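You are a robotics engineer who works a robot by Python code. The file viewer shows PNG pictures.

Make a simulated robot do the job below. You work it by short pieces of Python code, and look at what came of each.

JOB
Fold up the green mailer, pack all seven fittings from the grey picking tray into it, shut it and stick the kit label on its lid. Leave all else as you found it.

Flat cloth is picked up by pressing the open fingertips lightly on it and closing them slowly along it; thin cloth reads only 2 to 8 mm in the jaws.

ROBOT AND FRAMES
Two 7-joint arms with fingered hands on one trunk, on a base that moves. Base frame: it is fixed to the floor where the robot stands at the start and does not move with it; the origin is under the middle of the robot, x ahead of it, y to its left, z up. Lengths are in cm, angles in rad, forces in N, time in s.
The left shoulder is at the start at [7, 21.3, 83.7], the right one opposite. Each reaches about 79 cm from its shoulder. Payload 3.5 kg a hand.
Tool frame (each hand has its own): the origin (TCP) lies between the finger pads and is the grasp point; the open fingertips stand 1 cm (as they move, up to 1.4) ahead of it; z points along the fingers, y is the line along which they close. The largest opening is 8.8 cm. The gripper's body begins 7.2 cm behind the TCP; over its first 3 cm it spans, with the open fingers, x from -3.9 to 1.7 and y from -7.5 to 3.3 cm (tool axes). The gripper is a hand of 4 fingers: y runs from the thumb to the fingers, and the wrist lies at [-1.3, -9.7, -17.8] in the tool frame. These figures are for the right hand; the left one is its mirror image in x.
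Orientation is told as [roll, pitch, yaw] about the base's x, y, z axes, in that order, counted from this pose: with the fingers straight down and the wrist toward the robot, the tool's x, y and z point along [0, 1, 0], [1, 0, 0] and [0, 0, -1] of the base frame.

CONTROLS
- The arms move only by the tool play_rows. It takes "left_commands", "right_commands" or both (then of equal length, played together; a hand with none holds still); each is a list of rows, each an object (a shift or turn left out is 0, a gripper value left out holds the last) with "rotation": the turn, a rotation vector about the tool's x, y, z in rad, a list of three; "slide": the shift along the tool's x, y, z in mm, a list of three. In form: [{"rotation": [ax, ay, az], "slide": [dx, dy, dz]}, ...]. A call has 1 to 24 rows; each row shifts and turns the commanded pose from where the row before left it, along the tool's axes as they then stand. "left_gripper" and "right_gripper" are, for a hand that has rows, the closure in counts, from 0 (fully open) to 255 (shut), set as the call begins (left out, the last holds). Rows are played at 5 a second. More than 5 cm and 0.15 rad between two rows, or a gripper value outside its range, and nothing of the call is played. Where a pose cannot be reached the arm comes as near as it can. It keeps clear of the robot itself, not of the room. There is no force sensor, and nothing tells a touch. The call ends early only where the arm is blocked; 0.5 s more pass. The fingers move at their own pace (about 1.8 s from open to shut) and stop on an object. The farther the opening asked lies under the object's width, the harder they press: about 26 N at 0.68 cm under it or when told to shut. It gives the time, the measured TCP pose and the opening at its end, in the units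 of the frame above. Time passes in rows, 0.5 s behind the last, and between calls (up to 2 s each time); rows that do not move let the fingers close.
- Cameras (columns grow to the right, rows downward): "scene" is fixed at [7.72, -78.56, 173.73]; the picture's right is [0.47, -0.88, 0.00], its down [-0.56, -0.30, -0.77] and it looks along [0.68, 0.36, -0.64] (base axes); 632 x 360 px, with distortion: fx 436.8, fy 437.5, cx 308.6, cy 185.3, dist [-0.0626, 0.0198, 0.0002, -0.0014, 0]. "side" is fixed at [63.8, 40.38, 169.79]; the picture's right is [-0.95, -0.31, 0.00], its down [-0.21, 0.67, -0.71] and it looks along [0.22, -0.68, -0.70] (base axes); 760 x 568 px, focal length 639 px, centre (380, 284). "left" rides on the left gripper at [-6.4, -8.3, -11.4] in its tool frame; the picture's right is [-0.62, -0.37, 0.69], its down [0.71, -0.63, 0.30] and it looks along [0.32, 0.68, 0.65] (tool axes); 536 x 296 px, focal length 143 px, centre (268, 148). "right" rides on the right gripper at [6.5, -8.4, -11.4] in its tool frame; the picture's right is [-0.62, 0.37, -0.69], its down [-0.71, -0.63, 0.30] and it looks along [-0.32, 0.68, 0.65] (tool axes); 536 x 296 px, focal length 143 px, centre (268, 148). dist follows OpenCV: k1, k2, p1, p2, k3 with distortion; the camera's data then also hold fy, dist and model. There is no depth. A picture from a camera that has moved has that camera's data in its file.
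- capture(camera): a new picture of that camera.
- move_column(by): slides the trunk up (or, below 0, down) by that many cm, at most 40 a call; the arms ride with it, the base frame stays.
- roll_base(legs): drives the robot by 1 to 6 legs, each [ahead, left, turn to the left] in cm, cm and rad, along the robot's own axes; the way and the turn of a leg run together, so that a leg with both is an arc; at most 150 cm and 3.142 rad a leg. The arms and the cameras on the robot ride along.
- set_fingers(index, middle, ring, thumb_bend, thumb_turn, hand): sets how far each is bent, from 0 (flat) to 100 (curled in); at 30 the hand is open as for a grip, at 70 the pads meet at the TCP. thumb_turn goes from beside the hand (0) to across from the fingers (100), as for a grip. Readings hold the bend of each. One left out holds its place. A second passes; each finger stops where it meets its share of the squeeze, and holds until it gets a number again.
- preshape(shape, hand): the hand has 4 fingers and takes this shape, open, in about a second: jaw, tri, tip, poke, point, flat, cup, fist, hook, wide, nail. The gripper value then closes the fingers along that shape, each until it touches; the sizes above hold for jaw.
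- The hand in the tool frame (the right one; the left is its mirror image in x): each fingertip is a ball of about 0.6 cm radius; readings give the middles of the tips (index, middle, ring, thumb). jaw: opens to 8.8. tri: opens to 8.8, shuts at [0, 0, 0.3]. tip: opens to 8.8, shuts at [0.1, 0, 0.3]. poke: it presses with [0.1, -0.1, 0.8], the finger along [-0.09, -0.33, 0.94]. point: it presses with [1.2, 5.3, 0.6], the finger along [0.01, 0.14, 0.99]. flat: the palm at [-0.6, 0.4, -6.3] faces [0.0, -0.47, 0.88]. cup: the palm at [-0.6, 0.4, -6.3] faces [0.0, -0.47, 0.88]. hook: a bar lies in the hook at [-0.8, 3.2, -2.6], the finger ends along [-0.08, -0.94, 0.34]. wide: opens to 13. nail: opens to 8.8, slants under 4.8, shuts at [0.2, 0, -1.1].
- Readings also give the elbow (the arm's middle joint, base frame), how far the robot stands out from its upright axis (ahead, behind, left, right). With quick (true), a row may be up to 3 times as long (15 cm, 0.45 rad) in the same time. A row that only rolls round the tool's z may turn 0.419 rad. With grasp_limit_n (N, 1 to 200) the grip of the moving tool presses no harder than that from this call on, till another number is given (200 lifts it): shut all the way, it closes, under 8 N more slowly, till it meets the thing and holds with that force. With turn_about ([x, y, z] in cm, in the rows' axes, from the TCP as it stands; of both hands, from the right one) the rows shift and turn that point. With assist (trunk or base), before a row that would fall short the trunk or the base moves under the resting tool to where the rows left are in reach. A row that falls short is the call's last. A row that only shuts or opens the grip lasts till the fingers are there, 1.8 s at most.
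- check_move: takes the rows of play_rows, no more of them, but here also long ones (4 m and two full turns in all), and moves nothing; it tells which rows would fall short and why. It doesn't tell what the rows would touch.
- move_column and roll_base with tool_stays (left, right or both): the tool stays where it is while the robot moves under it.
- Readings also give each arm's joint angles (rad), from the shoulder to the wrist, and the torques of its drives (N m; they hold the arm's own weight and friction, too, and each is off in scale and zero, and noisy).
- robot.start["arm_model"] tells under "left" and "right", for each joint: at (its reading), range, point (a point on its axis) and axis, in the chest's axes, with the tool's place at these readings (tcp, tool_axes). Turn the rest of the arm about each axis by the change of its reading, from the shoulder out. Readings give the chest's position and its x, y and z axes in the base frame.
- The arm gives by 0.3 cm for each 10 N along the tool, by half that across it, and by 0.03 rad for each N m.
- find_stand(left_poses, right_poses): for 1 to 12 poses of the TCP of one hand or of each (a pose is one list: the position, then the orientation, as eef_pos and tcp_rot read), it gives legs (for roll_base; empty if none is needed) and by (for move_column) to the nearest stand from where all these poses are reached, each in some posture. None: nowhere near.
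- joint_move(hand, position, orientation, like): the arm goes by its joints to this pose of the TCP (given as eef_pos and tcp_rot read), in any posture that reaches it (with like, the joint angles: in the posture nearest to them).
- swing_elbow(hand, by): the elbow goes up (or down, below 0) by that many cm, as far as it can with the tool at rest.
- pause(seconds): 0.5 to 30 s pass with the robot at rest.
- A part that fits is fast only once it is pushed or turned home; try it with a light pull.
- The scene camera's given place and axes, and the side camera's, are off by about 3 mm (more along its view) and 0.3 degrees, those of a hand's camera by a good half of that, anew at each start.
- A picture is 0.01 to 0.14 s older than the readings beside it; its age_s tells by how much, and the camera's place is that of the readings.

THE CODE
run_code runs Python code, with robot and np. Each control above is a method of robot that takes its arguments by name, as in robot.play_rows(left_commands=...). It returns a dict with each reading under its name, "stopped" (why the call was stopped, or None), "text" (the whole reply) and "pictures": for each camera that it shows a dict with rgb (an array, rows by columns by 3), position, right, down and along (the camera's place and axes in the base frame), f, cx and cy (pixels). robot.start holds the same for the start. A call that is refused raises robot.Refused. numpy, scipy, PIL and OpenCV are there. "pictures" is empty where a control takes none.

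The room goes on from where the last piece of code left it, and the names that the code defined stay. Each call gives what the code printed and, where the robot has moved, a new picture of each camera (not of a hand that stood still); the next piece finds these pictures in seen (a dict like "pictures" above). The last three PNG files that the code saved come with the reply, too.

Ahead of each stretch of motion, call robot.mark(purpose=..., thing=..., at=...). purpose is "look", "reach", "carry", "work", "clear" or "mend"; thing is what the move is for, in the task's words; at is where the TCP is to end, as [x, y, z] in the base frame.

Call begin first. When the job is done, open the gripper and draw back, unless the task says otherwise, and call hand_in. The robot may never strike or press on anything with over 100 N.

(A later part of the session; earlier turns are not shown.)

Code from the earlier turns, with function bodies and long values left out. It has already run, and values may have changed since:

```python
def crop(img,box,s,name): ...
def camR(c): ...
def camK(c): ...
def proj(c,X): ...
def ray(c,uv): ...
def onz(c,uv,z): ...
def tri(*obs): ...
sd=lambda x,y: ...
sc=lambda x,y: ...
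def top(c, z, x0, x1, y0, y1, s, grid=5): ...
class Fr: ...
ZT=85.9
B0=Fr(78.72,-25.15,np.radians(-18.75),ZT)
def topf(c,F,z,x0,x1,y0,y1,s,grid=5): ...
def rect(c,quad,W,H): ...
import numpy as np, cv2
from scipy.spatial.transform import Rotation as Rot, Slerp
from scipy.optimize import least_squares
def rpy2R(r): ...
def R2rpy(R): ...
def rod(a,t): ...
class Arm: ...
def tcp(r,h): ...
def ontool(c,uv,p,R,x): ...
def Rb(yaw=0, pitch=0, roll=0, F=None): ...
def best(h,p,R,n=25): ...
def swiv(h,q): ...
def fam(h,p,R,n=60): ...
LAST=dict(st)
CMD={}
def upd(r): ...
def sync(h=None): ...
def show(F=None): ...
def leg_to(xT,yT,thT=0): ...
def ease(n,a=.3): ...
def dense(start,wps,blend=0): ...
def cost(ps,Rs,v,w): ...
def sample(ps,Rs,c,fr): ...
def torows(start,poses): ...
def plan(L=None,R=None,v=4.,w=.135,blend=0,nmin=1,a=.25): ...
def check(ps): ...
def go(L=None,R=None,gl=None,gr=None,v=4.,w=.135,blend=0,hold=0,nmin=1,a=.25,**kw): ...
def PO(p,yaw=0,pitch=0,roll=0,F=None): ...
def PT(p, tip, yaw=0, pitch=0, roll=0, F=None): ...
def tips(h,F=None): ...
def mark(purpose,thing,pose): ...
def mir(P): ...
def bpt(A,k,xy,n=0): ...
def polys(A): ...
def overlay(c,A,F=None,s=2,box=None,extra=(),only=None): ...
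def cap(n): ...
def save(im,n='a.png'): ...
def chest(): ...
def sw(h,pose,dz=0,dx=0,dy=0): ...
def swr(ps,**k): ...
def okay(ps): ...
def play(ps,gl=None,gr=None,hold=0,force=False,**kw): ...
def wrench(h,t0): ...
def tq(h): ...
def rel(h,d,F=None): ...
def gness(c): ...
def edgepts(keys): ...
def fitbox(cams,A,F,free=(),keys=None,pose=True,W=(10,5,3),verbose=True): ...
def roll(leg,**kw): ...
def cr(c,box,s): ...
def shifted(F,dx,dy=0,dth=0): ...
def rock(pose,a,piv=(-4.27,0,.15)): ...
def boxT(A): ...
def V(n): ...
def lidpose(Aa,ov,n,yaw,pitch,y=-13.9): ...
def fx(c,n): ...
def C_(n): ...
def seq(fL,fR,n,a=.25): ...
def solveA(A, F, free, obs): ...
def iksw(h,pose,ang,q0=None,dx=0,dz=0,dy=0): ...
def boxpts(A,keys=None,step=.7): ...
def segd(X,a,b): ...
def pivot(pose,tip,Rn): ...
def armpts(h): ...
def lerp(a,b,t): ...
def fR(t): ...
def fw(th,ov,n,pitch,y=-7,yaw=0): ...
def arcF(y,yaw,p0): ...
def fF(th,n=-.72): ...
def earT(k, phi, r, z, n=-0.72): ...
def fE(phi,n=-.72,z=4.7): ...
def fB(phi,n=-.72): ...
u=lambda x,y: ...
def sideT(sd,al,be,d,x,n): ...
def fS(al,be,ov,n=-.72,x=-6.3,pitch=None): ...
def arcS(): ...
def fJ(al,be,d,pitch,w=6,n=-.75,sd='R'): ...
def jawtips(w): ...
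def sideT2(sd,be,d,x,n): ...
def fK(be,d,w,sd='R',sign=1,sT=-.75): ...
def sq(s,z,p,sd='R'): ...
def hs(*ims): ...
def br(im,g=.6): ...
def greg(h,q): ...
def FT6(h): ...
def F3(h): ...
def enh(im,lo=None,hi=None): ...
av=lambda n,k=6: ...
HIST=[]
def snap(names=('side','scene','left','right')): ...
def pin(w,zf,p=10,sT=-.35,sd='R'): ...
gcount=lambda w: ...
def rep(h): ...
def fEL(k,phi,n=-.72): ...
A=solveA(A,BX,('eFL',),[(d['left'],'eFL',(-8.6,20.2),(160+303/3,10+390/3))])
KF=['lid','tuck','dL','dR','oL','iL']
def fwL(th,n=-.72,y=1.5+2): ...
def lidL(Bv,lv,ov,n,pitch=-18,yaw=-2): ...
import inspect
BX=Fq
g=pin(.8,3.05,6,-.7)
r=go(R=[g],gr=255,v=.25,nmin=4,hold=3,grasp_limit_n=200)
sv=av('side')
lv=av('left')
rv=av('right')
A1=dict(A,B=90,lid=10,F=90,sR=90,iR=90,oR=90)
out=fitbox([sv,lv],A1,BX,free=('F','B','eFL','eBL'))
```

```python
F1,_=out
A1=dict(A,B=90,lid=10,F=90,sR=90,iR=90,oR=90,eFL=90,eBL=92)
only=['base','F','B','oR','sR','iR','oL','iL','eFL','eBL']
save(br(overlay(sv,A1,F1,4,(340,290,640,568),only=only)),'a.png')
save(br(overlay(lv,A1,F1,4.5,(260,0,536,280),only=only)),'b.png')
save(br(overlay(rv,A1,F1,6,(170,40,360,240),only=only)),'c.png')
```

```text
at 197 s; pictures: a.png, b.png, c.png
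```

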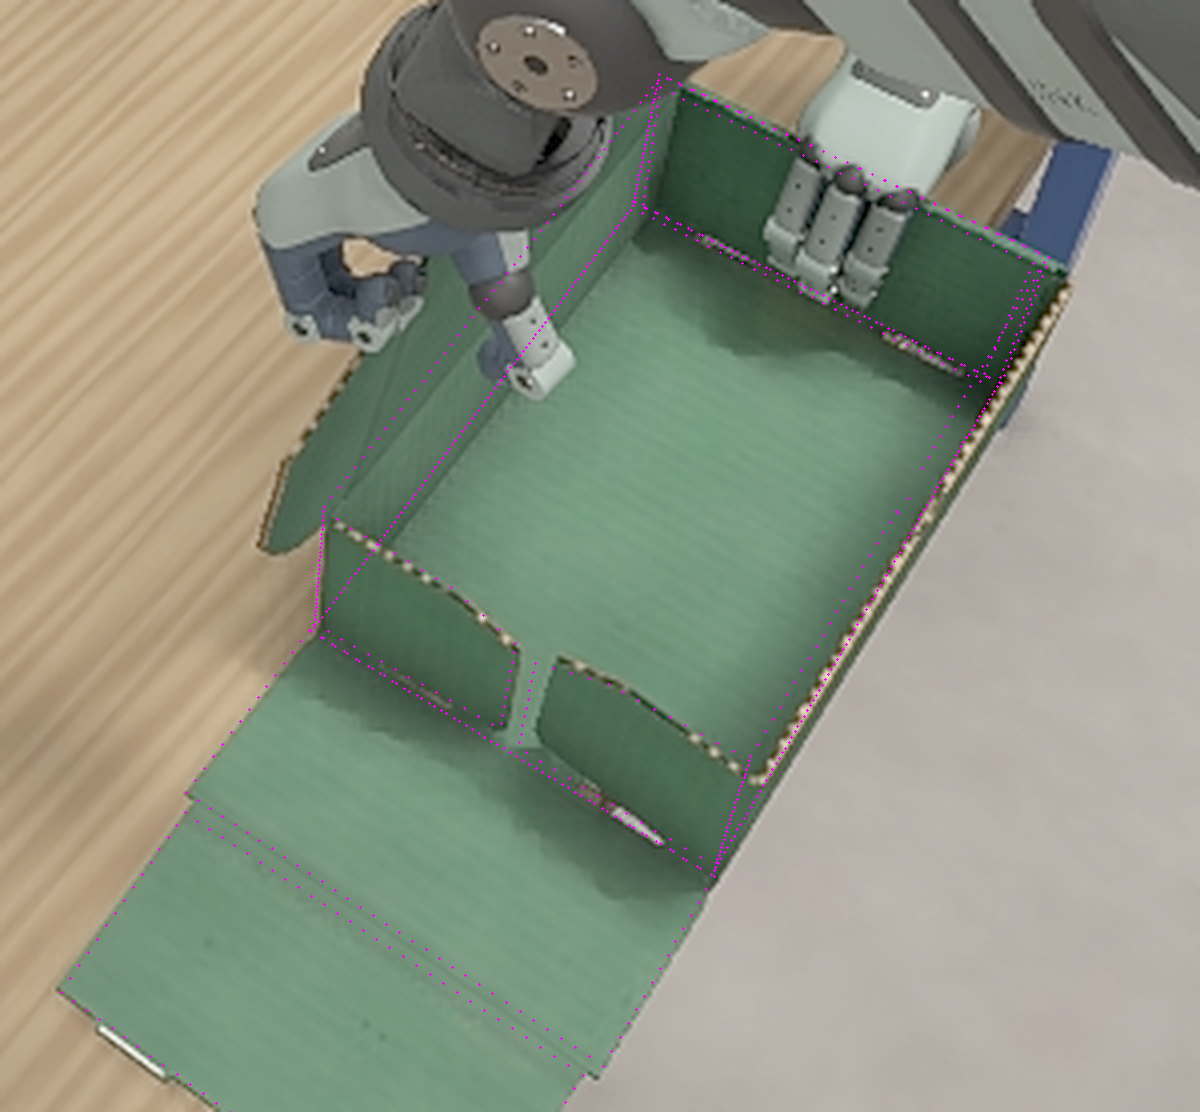

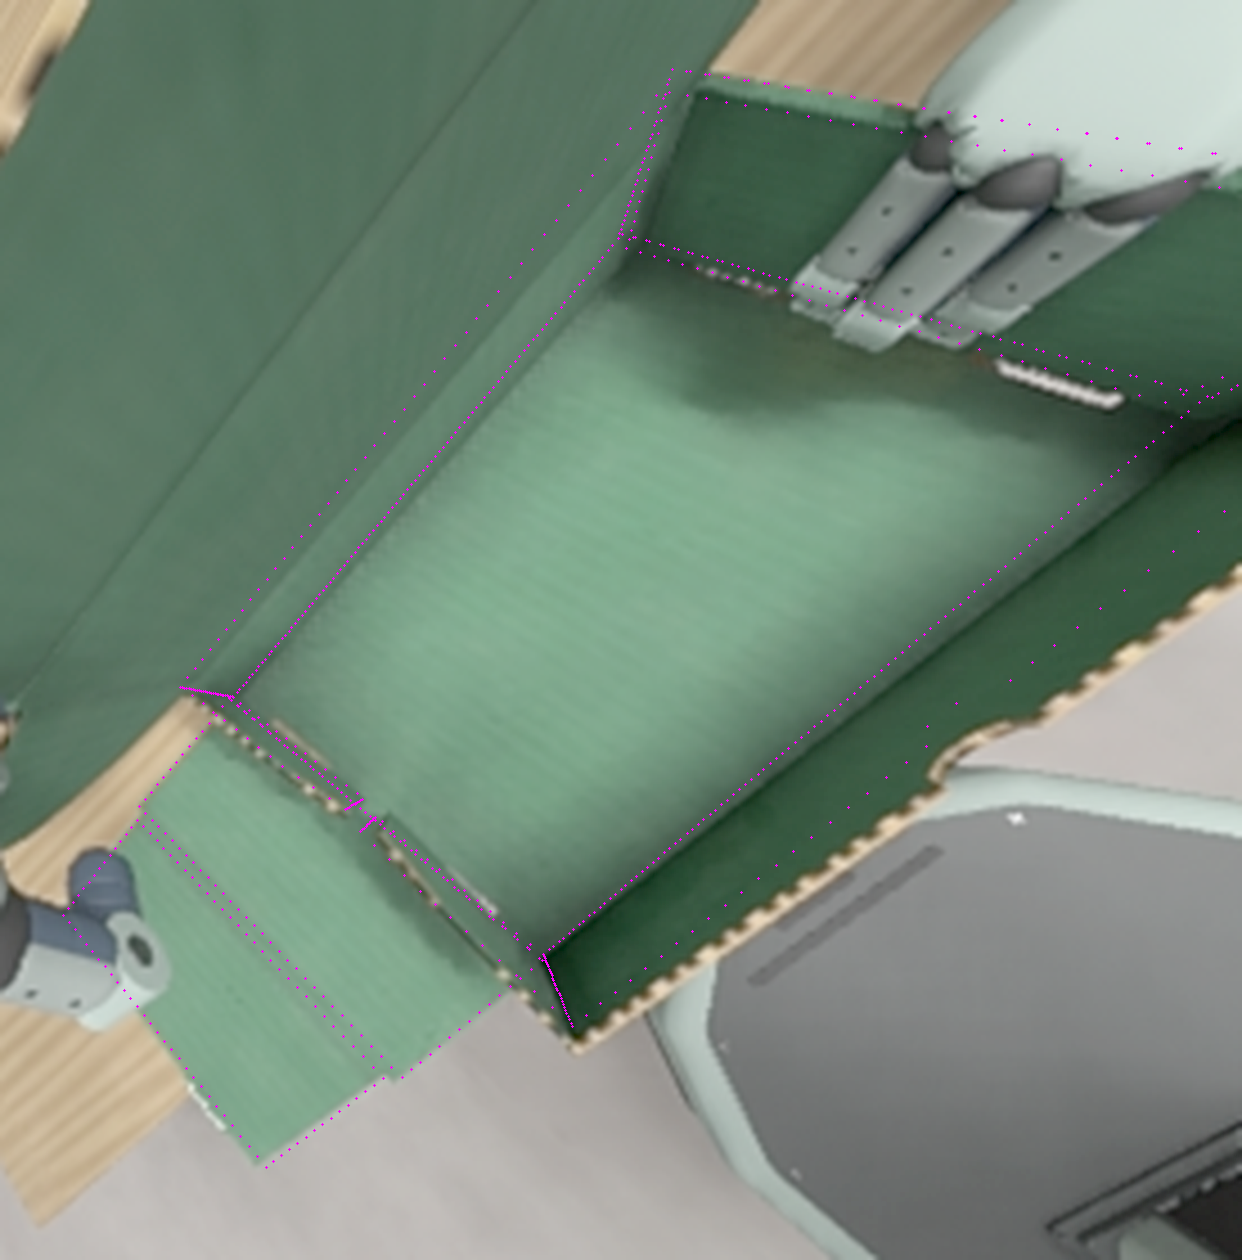

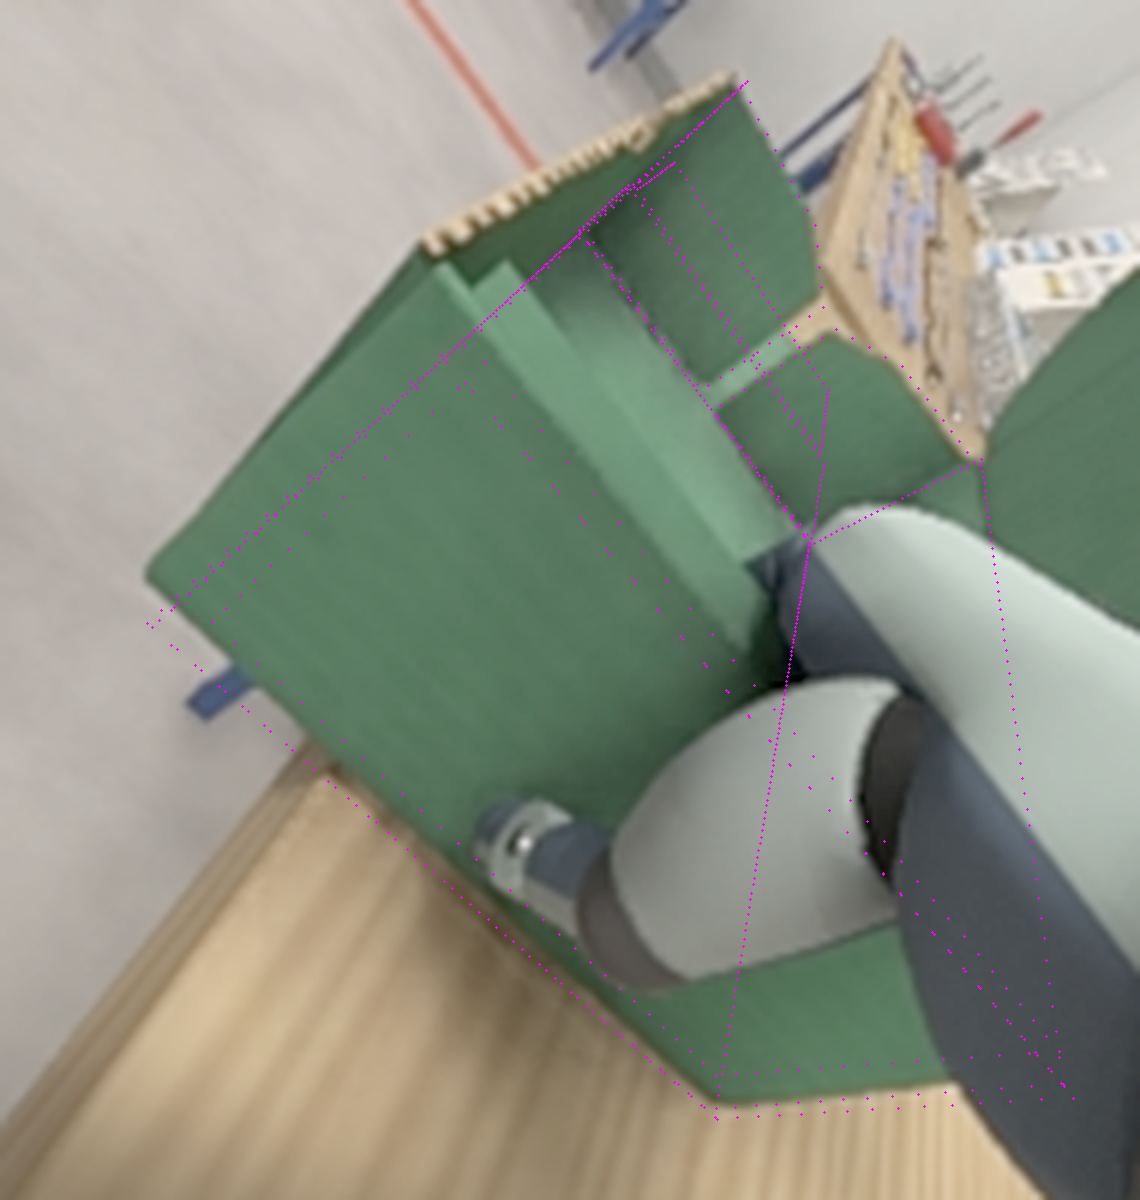

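```python
def U(box,s,p): return np.array([box[0]+p[0]/s,box[1]+p[1]/s])
def fit6(obs,A,F,free=(),dof=6):
    def mk(x):
        x6=np.zeros(6); x6[:dof]=x[:dof]
        A2=dict(A); A2.update(zip(free,x[dof:]))
        Rr=Rot.from_euler('zyx',np.radians([x6[2],x6[4],x6[5]])).as_matrix(); t=np.array([x6[0],x6[1],x6[3]])
        return A2,Rr,t
    def res(x):
        A2,Rr,t=mk(x); o=[]
        for c,k,xy,uv in obs:
            if np.ndim(xy)==1: o+=list(proj(c,F.w(Rr@bpt(A2,k,xy)+t))[0]-uv)
            else:
                a,b=[proj(c,F.w(Rr@bpt(A2,k,q)+t))[0] for q in xy]; d=(b-a)/np.linalg.norm(b-a); o.append(d[0]*(uv[1]-a[1])-d[1]*(uv[0]-a[0]))
        return np.array(o)
    so=least_squares(res,[0]*dof+[A.get(k,0) for k in free],loss='soft_l1'); A2,Rr,t=mk(so.x)
    print('dx,dy,dth,dz,ry,rx',np.round(so.x[:dof],2),{k:round(A2[k],1) for k in free}); print('res',np.round(res(so.x),1))
    return A2,so.x[:dof]
bs,bl,brr=(340,290),(260,0),(170,40)
obs=[(sv,'F',(-16.03,-12.58),U(bs,4,(1068,288))),(sv,'F',(-16.03,12.58),U(bs,4,(762,782))),(sv,'oL',(8.3,20.75),U(bs,4,(188,795))),(sv,'oL',(-8.3,20.75),U(bs,4,(598,1078))),(sv,'iL',(7.6,29.03),U(bs,4,(57,990))),(sv,'base',(-8.2,12.78),U(bs,4,(712,888))),
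(rv,'base',(-8.3,-12.85),U(brr,6,(146,578))),(rv,'base',(8.3,-12.85),U(brr,6,(718,1105))),(rv,'F',(-16.03,-12.58),U(brr,6,(425,240))),(rv,'F',(-16.03,12.58),U(brr,6,(733,76))),(rv,'oR',(-8.3,-20.75),U(brr,6,(436,268))),
(lv,'F',(-16.03,12.58),U(bl,4.5,(578,1050))),(lv,'oL',(-8.3,20.75),U(bl,4.5,(395,1080))),(lv,'iL',(-7.6,29.03),U(bl,4.5,(260,1163))),(lv,'oL',(8.3,20.75),U(bl,4.5,(140,810))),(lv,'base',(-8.1,12.5),U(bl,4.5,(543,953)))]
A2,x6=fit6(obs,A1,F1,('F','oR','oL'))
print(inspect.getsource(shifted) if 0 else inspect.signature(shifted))
```

```text
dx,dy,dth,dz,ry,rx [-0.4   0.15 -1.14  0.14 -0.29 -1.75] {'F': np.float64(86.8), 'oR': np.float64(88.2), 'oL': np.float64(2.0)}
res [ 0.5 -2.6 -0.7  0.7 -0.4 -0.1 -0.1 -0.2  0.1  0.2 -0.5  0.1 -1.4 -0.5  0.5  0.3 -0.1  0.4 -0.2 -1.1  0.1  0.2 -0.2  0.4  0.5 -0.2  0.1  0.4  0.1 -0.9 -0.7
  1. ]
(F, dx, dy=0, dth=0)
at 197 s; pictures: none, as the robot has not moved
```

```python
BX=shifted(F1,-.4,.15,-1.14); print(B0.l(BX.w([0,0,0])),np.degrees(BX.th-B0.th))
g=rel('right',(0,0,.6))
mark('clear','green mailer: right inner wall',g)
r=go(R=[g],gr=gcount(3.6),nmin=3,hold=1)
rep('right'); sv=av('side'); lv=av('left'); rv=av('right')
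save(br(cr(sv,(480,290,630,420),8)),'a.png')
save(br(cr(lv,(360,0,536,140),7)),'b.png')
```

```text
[-18.25   0.45   0.  ] 0.07525738445989356
Traceback (most recent call last):
  File "code91", line 5, in <module>
    r=go(R=[g],gr=gcount(3.6),nmin=3,hold=1)
TypeError: 'dict' object is not callable
at 197 s; pictures: none, as the robot has not moved
```

```python
import types,dis
def names(co):
    s=set(co.co_names)
    for c in co.co_consts:
        if isinstance(c,types.CodeType): s|=names(c)
    return s
for k,v in list(globals().items()):
    if isinstance(v,types.FunctionType):
        n=names(v.__code__)&{'rv','sv','lv','U','bs','bl','out','obs','only','d','o','f','fn','A1','A2','F1','g','r'}
        if n: print(k,n)
def dd(f):
    for c in [f.__code__]+[c for c in f.__code__.co_consts if isinstance(c,types.CodeType)]:
        ins=list(dis.get_instructions(c))
        for i,x in enumerate(ins):
            if x.argval=='rv': print(f.__name__,' '.join(str(y.argrepr or y.opname) for y in ins[max(0,i-4):i+18]))
for k,v in list(globals().items()):
    if isinstance(v,types.FunctionType) and 'rv' in names(v.__code__) and k!='dd': dd(v)
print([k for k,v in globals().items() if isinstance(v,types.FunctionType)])
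```

```text
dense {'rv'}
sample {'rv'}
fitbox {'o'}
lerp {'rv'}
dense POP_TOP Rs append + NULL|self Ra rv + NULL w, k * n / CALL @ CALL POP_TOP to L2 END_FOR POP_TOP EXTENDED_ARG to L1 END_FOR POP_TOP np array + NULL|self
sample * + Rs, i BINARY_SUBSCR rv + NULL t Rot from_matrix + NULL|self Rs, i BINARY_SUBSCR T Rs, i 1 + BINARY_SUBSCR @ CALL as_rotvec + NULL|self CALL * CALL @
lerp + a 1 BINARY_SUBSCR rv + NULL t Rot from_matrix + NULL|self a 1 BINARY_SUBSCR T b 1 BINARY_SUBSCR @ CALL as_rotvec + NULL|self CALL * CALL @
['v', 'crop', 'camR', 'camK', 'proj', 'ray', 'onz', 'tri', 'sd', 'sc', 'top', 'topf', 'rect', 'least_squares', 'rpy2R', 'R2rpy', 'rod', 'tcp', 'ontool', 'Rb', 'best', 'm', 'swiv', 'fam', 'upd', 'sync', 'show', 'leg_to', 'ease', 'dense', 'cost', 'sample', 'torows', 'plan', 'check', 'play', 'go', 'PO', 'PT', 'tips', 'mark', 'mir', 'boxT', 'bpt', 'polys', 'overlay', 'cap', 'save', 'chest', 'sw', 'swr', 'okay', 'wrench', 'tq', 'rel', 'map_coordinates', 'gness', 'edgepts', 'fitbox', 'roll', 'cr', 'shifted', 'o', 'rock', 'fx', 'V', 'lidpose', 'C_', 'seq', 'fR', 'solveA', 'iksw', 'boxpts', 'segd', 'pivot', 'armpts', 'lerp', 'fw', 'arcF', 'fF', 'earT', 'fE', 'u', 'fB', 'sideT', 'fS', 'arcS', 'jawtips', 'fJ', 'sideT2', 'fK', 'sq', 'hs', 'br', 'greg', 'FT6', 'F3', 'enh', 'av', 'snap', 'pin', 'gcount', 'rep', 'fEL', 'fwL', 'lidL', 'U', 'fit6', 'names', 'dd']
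at 197 s; pictures: none, as the robot has not moved
```

```python
rv=lambda v:Rot.from_rotvec(v).as_matrix()
g=rel('right',(0,0,.6))
r=go(R=[g],gr=gcount(3.6),nmin=3,hold=1)
rep('right'); cS=av('side'); cL=av('left'); cR=av('right')
save(br(cr(cS,(480,290,630,420),8)),'a.png')
save(br(cr(cL,(360,0,536,140),7)),'b.png')
```

```text
w 3.79 finger s,z 2.72 3.77 thumb -2.28 3.38 F [-0.03  1.03  0.41] tool y [2.42, 2.43, 2.55, -2.6]
at 199 s; pictures: scene, right, side, a.png, b.png
```

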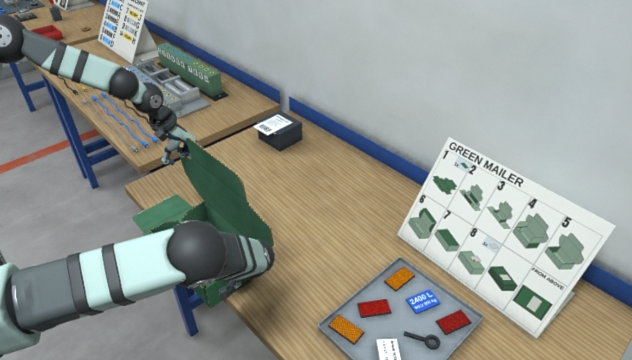

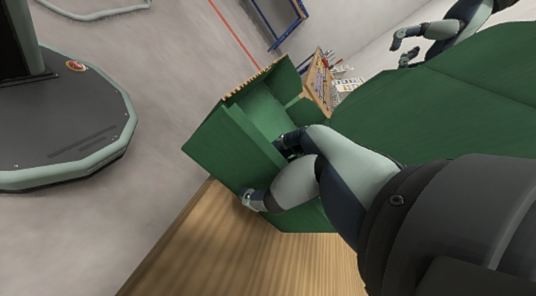

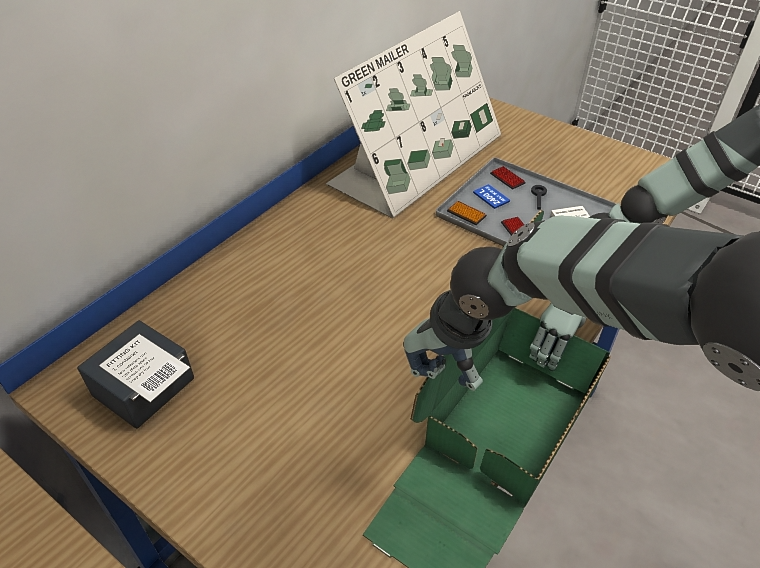

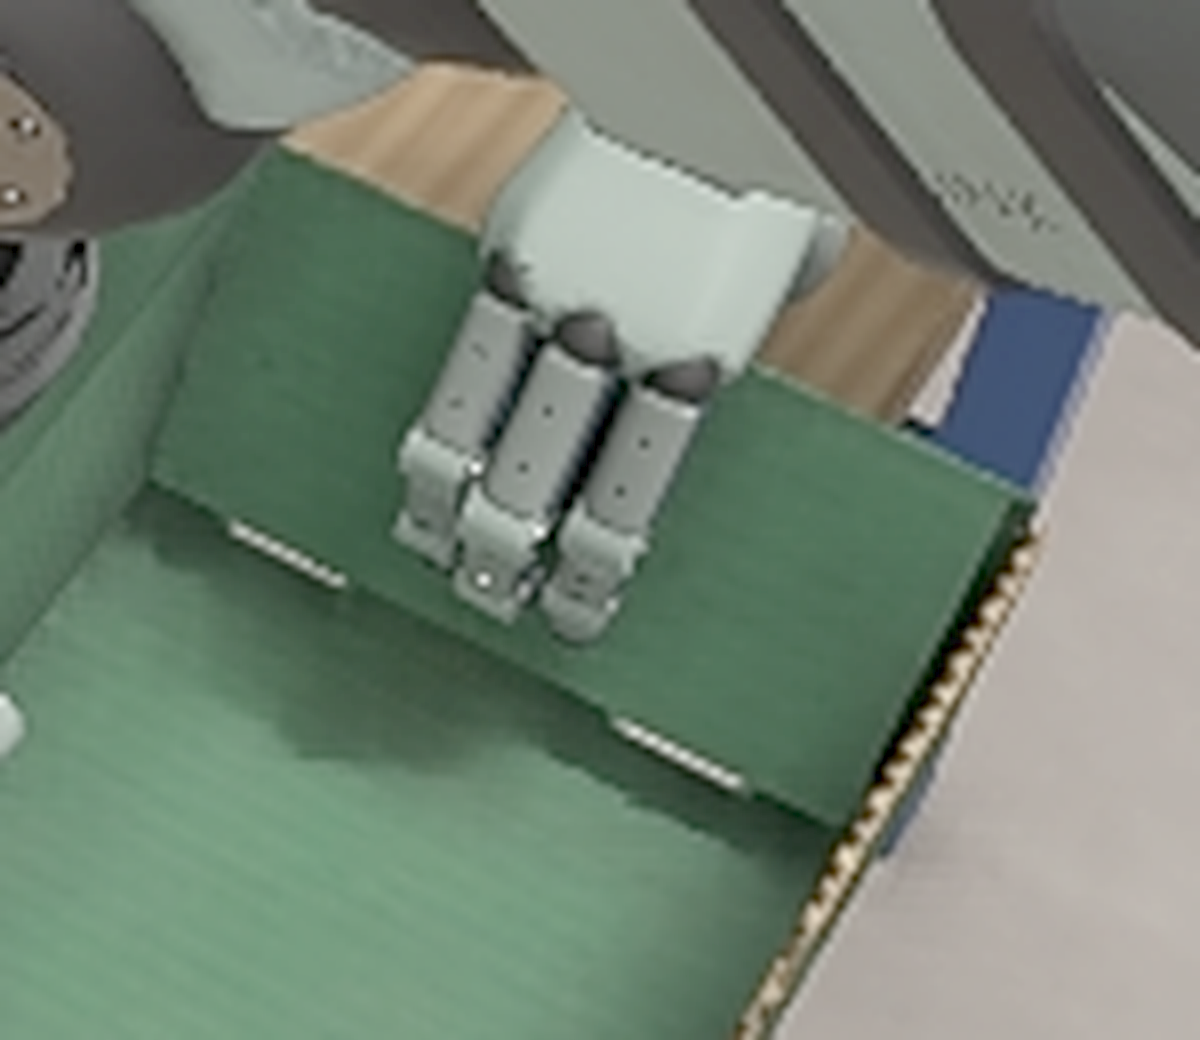

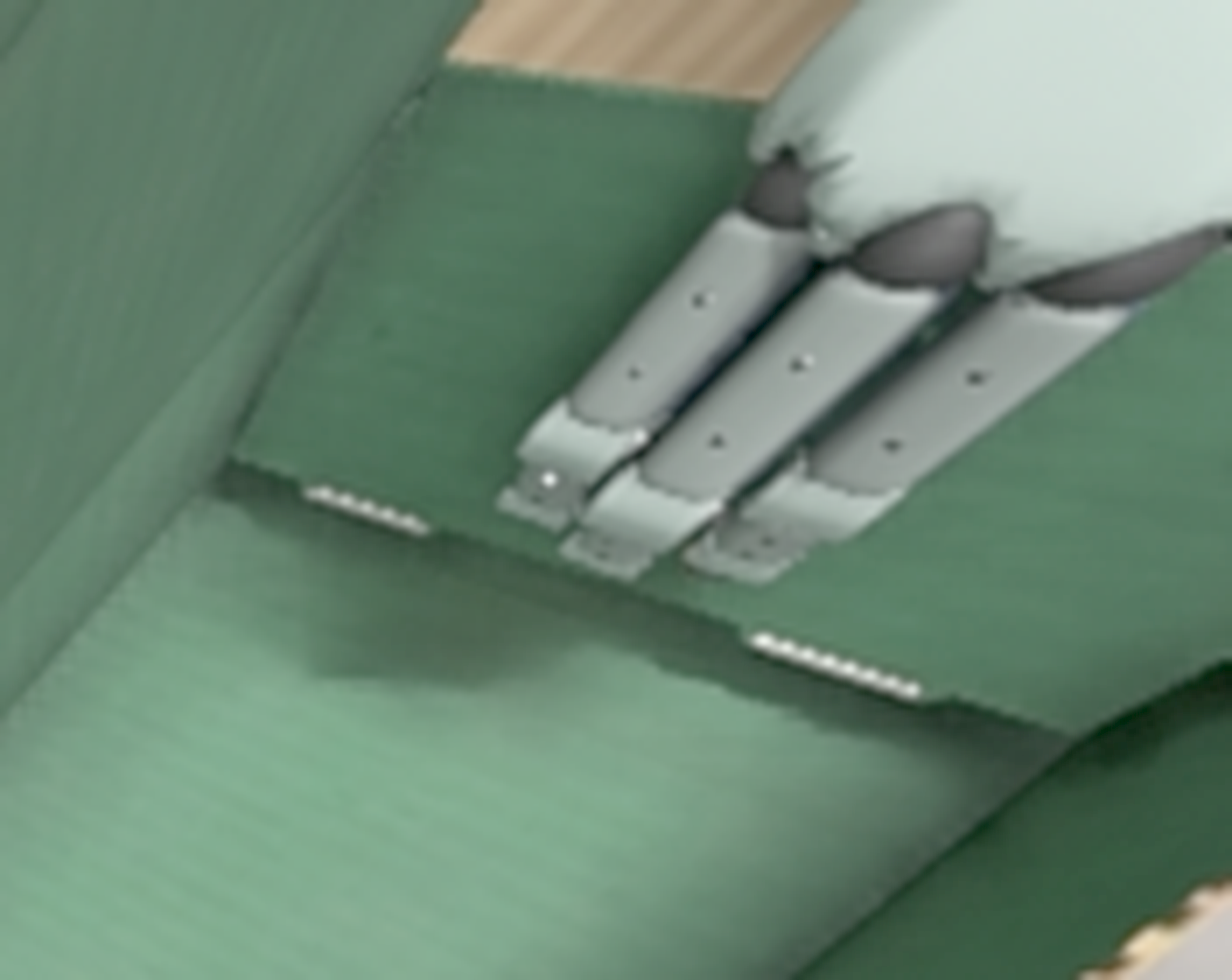

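```python
def to6(F,x6):
    Rr=Rot.from_euler('zyx',np.radians([x6[2],x6[4],x6[5]])).as_matrix(); t=np.array([x6[0],x6[1],x6[3]])
    class G: pass
    G.w=staticmethod(lambda p:F.w(np.array(p)@Rr.T+t)); G.l=staticmethod(lambda p:(F.l(p)-t)@Rr); G.R=F.R@Rr
    return G
G6=to6(F1,x6)
def hit(c,uv,G,ax,val):
    o=G.l(np.array(c['position'],float)); q=G.l(onz(c,uv,ZT)); dd_=q-o; return o+dd_*(val-o[ax])/dd_[ax]
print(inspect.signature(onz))
for c,box,s,pts in[(sv,(480,290),8,[(280,475),(390,525),(648,668),(808,748),(192,412),(245,178),(255,165),(1010,545),(1018,540)]),(lv,(360,0),7,[(382,415),(510,455),(852,568),(1045,625),(300,385),(1170,650),(385,140),(385,120)])]:
    for p in pts:
        uv=U(box,s,p); print(p,'on floor',hit(c,uv,G6,2,.29).round(2),'on z=8.25',hit(c,uv,G6,2,8.25).round(2))
    print()
# left slots for reference
for c,box,s,pts in[(sv,(340,290),4,[(385,665),(450,705),(580,788),(662,842)]),(lv,(260,0),4.5,[(275,722),(328,765),(450,872),(495,912)])]:
    for p in pts: print(p,hit(c,U(box,s,p),G6,2,.2).round(2))
```

```text
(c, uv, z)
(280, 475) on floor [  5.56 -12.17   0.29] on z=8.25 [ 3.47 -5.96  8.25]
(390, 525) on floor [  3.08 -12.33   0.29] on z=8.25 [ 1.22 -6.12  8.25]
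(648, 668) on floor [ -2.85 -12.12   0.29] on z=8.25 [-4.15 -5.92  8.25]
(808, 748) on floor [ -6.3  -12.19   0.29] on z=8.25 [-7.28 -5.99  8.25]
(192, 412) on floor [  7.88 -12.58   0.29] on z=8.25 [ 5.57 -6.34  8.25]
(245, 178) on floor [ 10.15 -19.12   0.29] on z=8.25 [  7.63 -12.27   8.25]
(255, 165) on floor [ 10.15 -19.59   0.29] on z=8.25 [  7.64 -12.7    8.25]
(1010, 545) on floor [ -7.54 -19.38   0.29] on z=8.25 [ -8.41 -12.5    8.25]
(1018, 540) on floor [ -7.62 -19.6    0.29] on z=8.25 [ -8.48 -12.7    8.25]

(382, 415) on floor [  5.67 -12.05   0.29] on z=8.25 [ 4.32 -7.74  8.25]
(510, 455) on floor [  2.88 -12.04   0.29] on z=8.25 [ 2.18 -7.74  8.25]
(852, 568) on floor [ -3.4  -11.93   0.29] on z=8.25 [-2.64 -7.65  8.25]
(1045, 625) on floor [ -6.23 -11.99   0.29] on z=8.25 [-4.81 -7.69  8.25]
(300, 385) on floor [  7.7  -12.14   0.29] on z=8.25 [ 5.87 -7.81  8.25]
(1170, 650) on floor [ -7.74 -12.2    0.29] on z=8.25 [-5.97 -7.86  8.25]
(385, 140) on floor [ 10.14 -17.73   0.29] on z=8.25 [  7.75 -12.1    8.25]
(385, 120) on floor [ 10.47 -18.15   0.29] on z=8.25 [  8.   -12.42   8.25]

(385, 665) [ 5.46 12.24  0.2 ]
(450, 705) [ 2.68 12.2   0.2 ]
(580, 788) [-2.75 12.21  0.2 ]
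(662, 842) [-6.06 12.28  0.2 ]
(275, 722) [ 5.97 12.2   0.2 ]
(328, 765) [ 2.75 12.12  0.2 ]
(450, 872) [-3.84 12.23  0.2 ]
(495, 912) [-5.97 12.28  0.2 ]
at 199 s; pictures: none, as the robot has not moved
```

```python
pR=[h for h in HIST][-1]['right']; print([h['t'] for h in HIST])
save(hs(enh(cr(pR,(225,65,275,115),14)),enh(cr(cR,(210,80,260,130),14))),'a.png')
save(np.vstack([br(cr(lv,(405,5,475,40),18)),br(cr(cL,(410,0,480,35),18))]),'b.png')
save(np.vstack([br(cr(sv,(565,330,615,365),20)),br(cr(cS,(565,325,615,360),20))]),'c.png')
print(LAST['right_bend'],LAST['right_fingertips'])
```

```text
[144.4, 147.0, 151.1, 153.5, 155.0, 162.2, 166.2, 168.0, 176.2, 179.2, 187.8, 188.6, 194.8, 194.8, 197.4]
[54.0, 53.0, 53.0, 52.0, 100.0] [[0.46, 2.42, 0.35], [-0.93, 2.43, 0.28], [-2.32, 2.55, 0.01], [0.01, -2.6, 0.17]]
at 199 s; pictures: a.png, b.png, c.png
```

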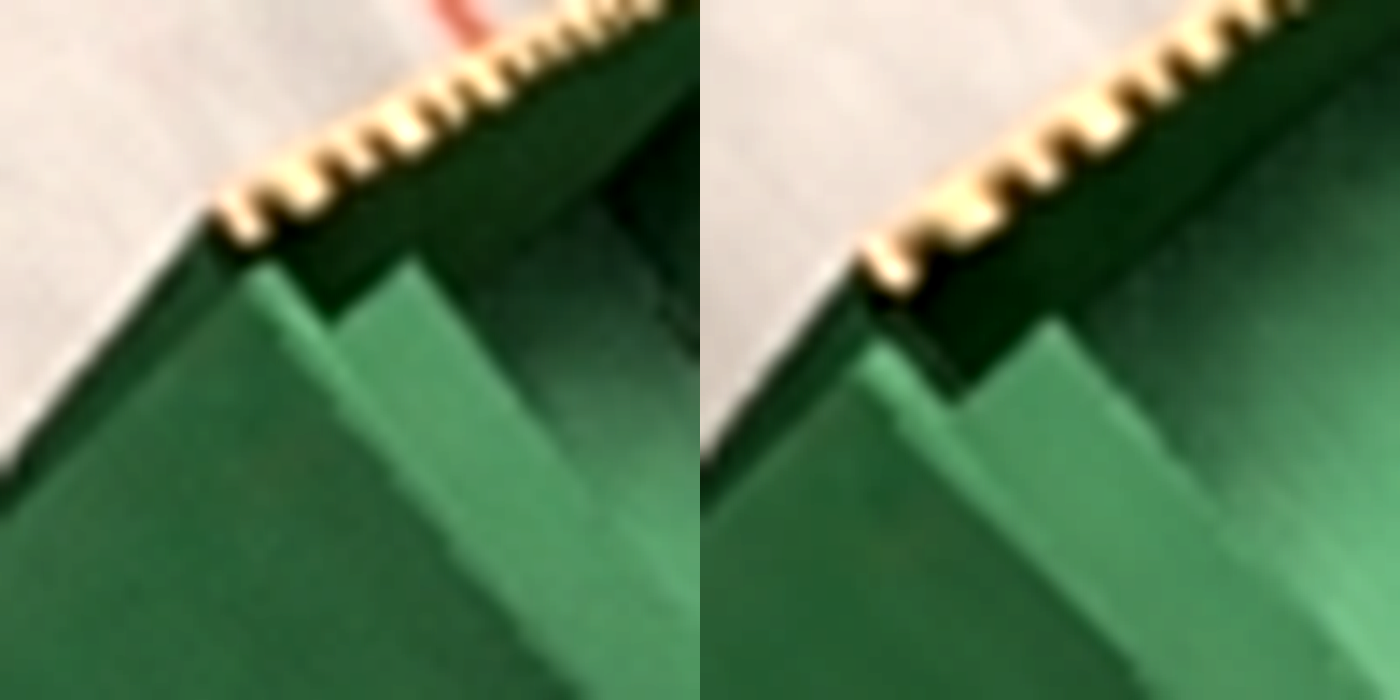

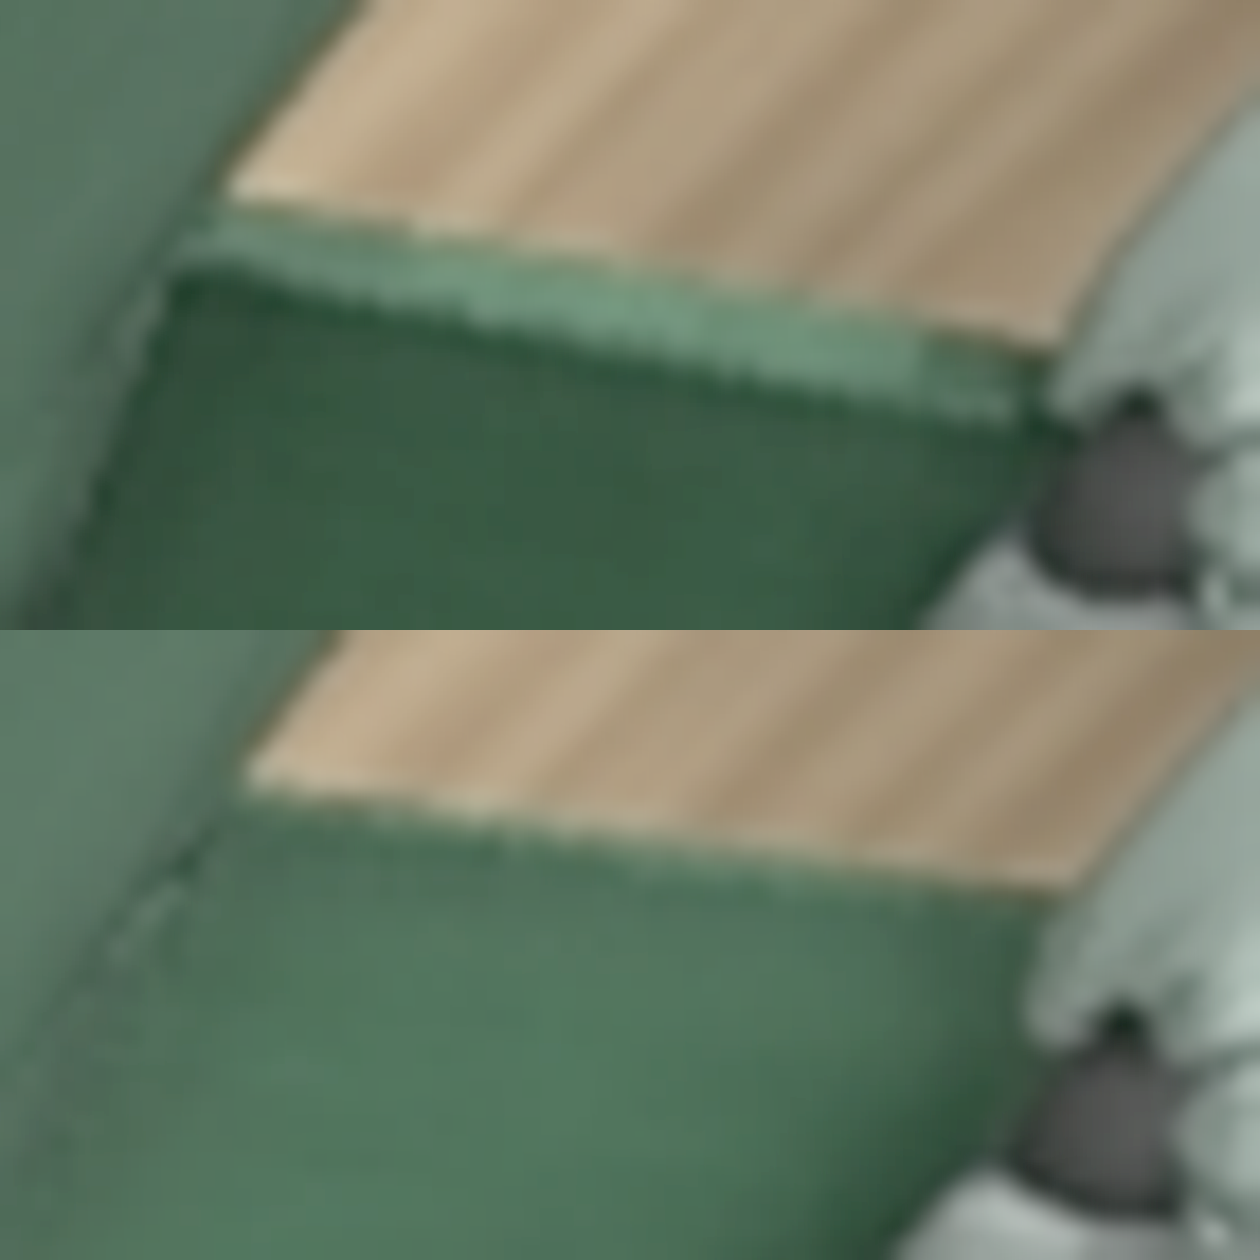

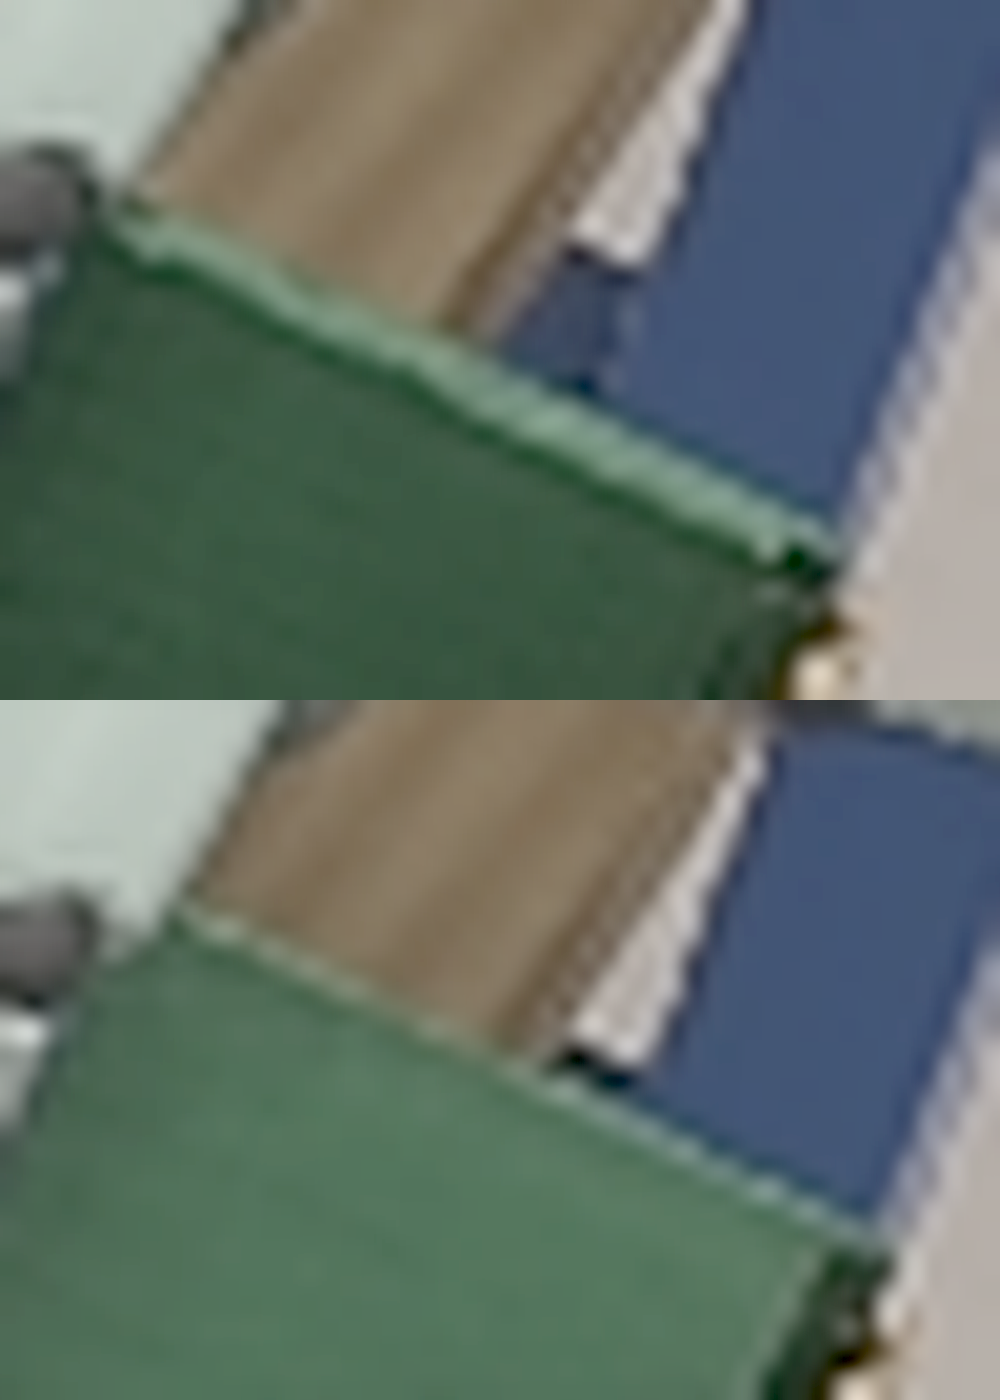

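```python
A1=dict(A,B=90,lid=10,F=88,sR=60,iR=92,oR=82,eFL=90,eBL=92)
F2,_=fitbox([cS,cL],A1,shifted(BX,-.5,-.8,2))
save(br(overlay(cS,A1,F2,4,(340,290,640,568),only=only)),'a.png')
save(br(overlay(cL,A1,F2,4.5,(260,0,536,280),only=only)),'b.png')
save(br(overlay(cR,A1,F2,6,(170,40,360,240),only=only)),'c.png')
```

```text
fit [-18.12   0.14] 1.9 {} n [172, 80] med 0.136
at 199 s; pictures: a.png, b.png, c.png
```

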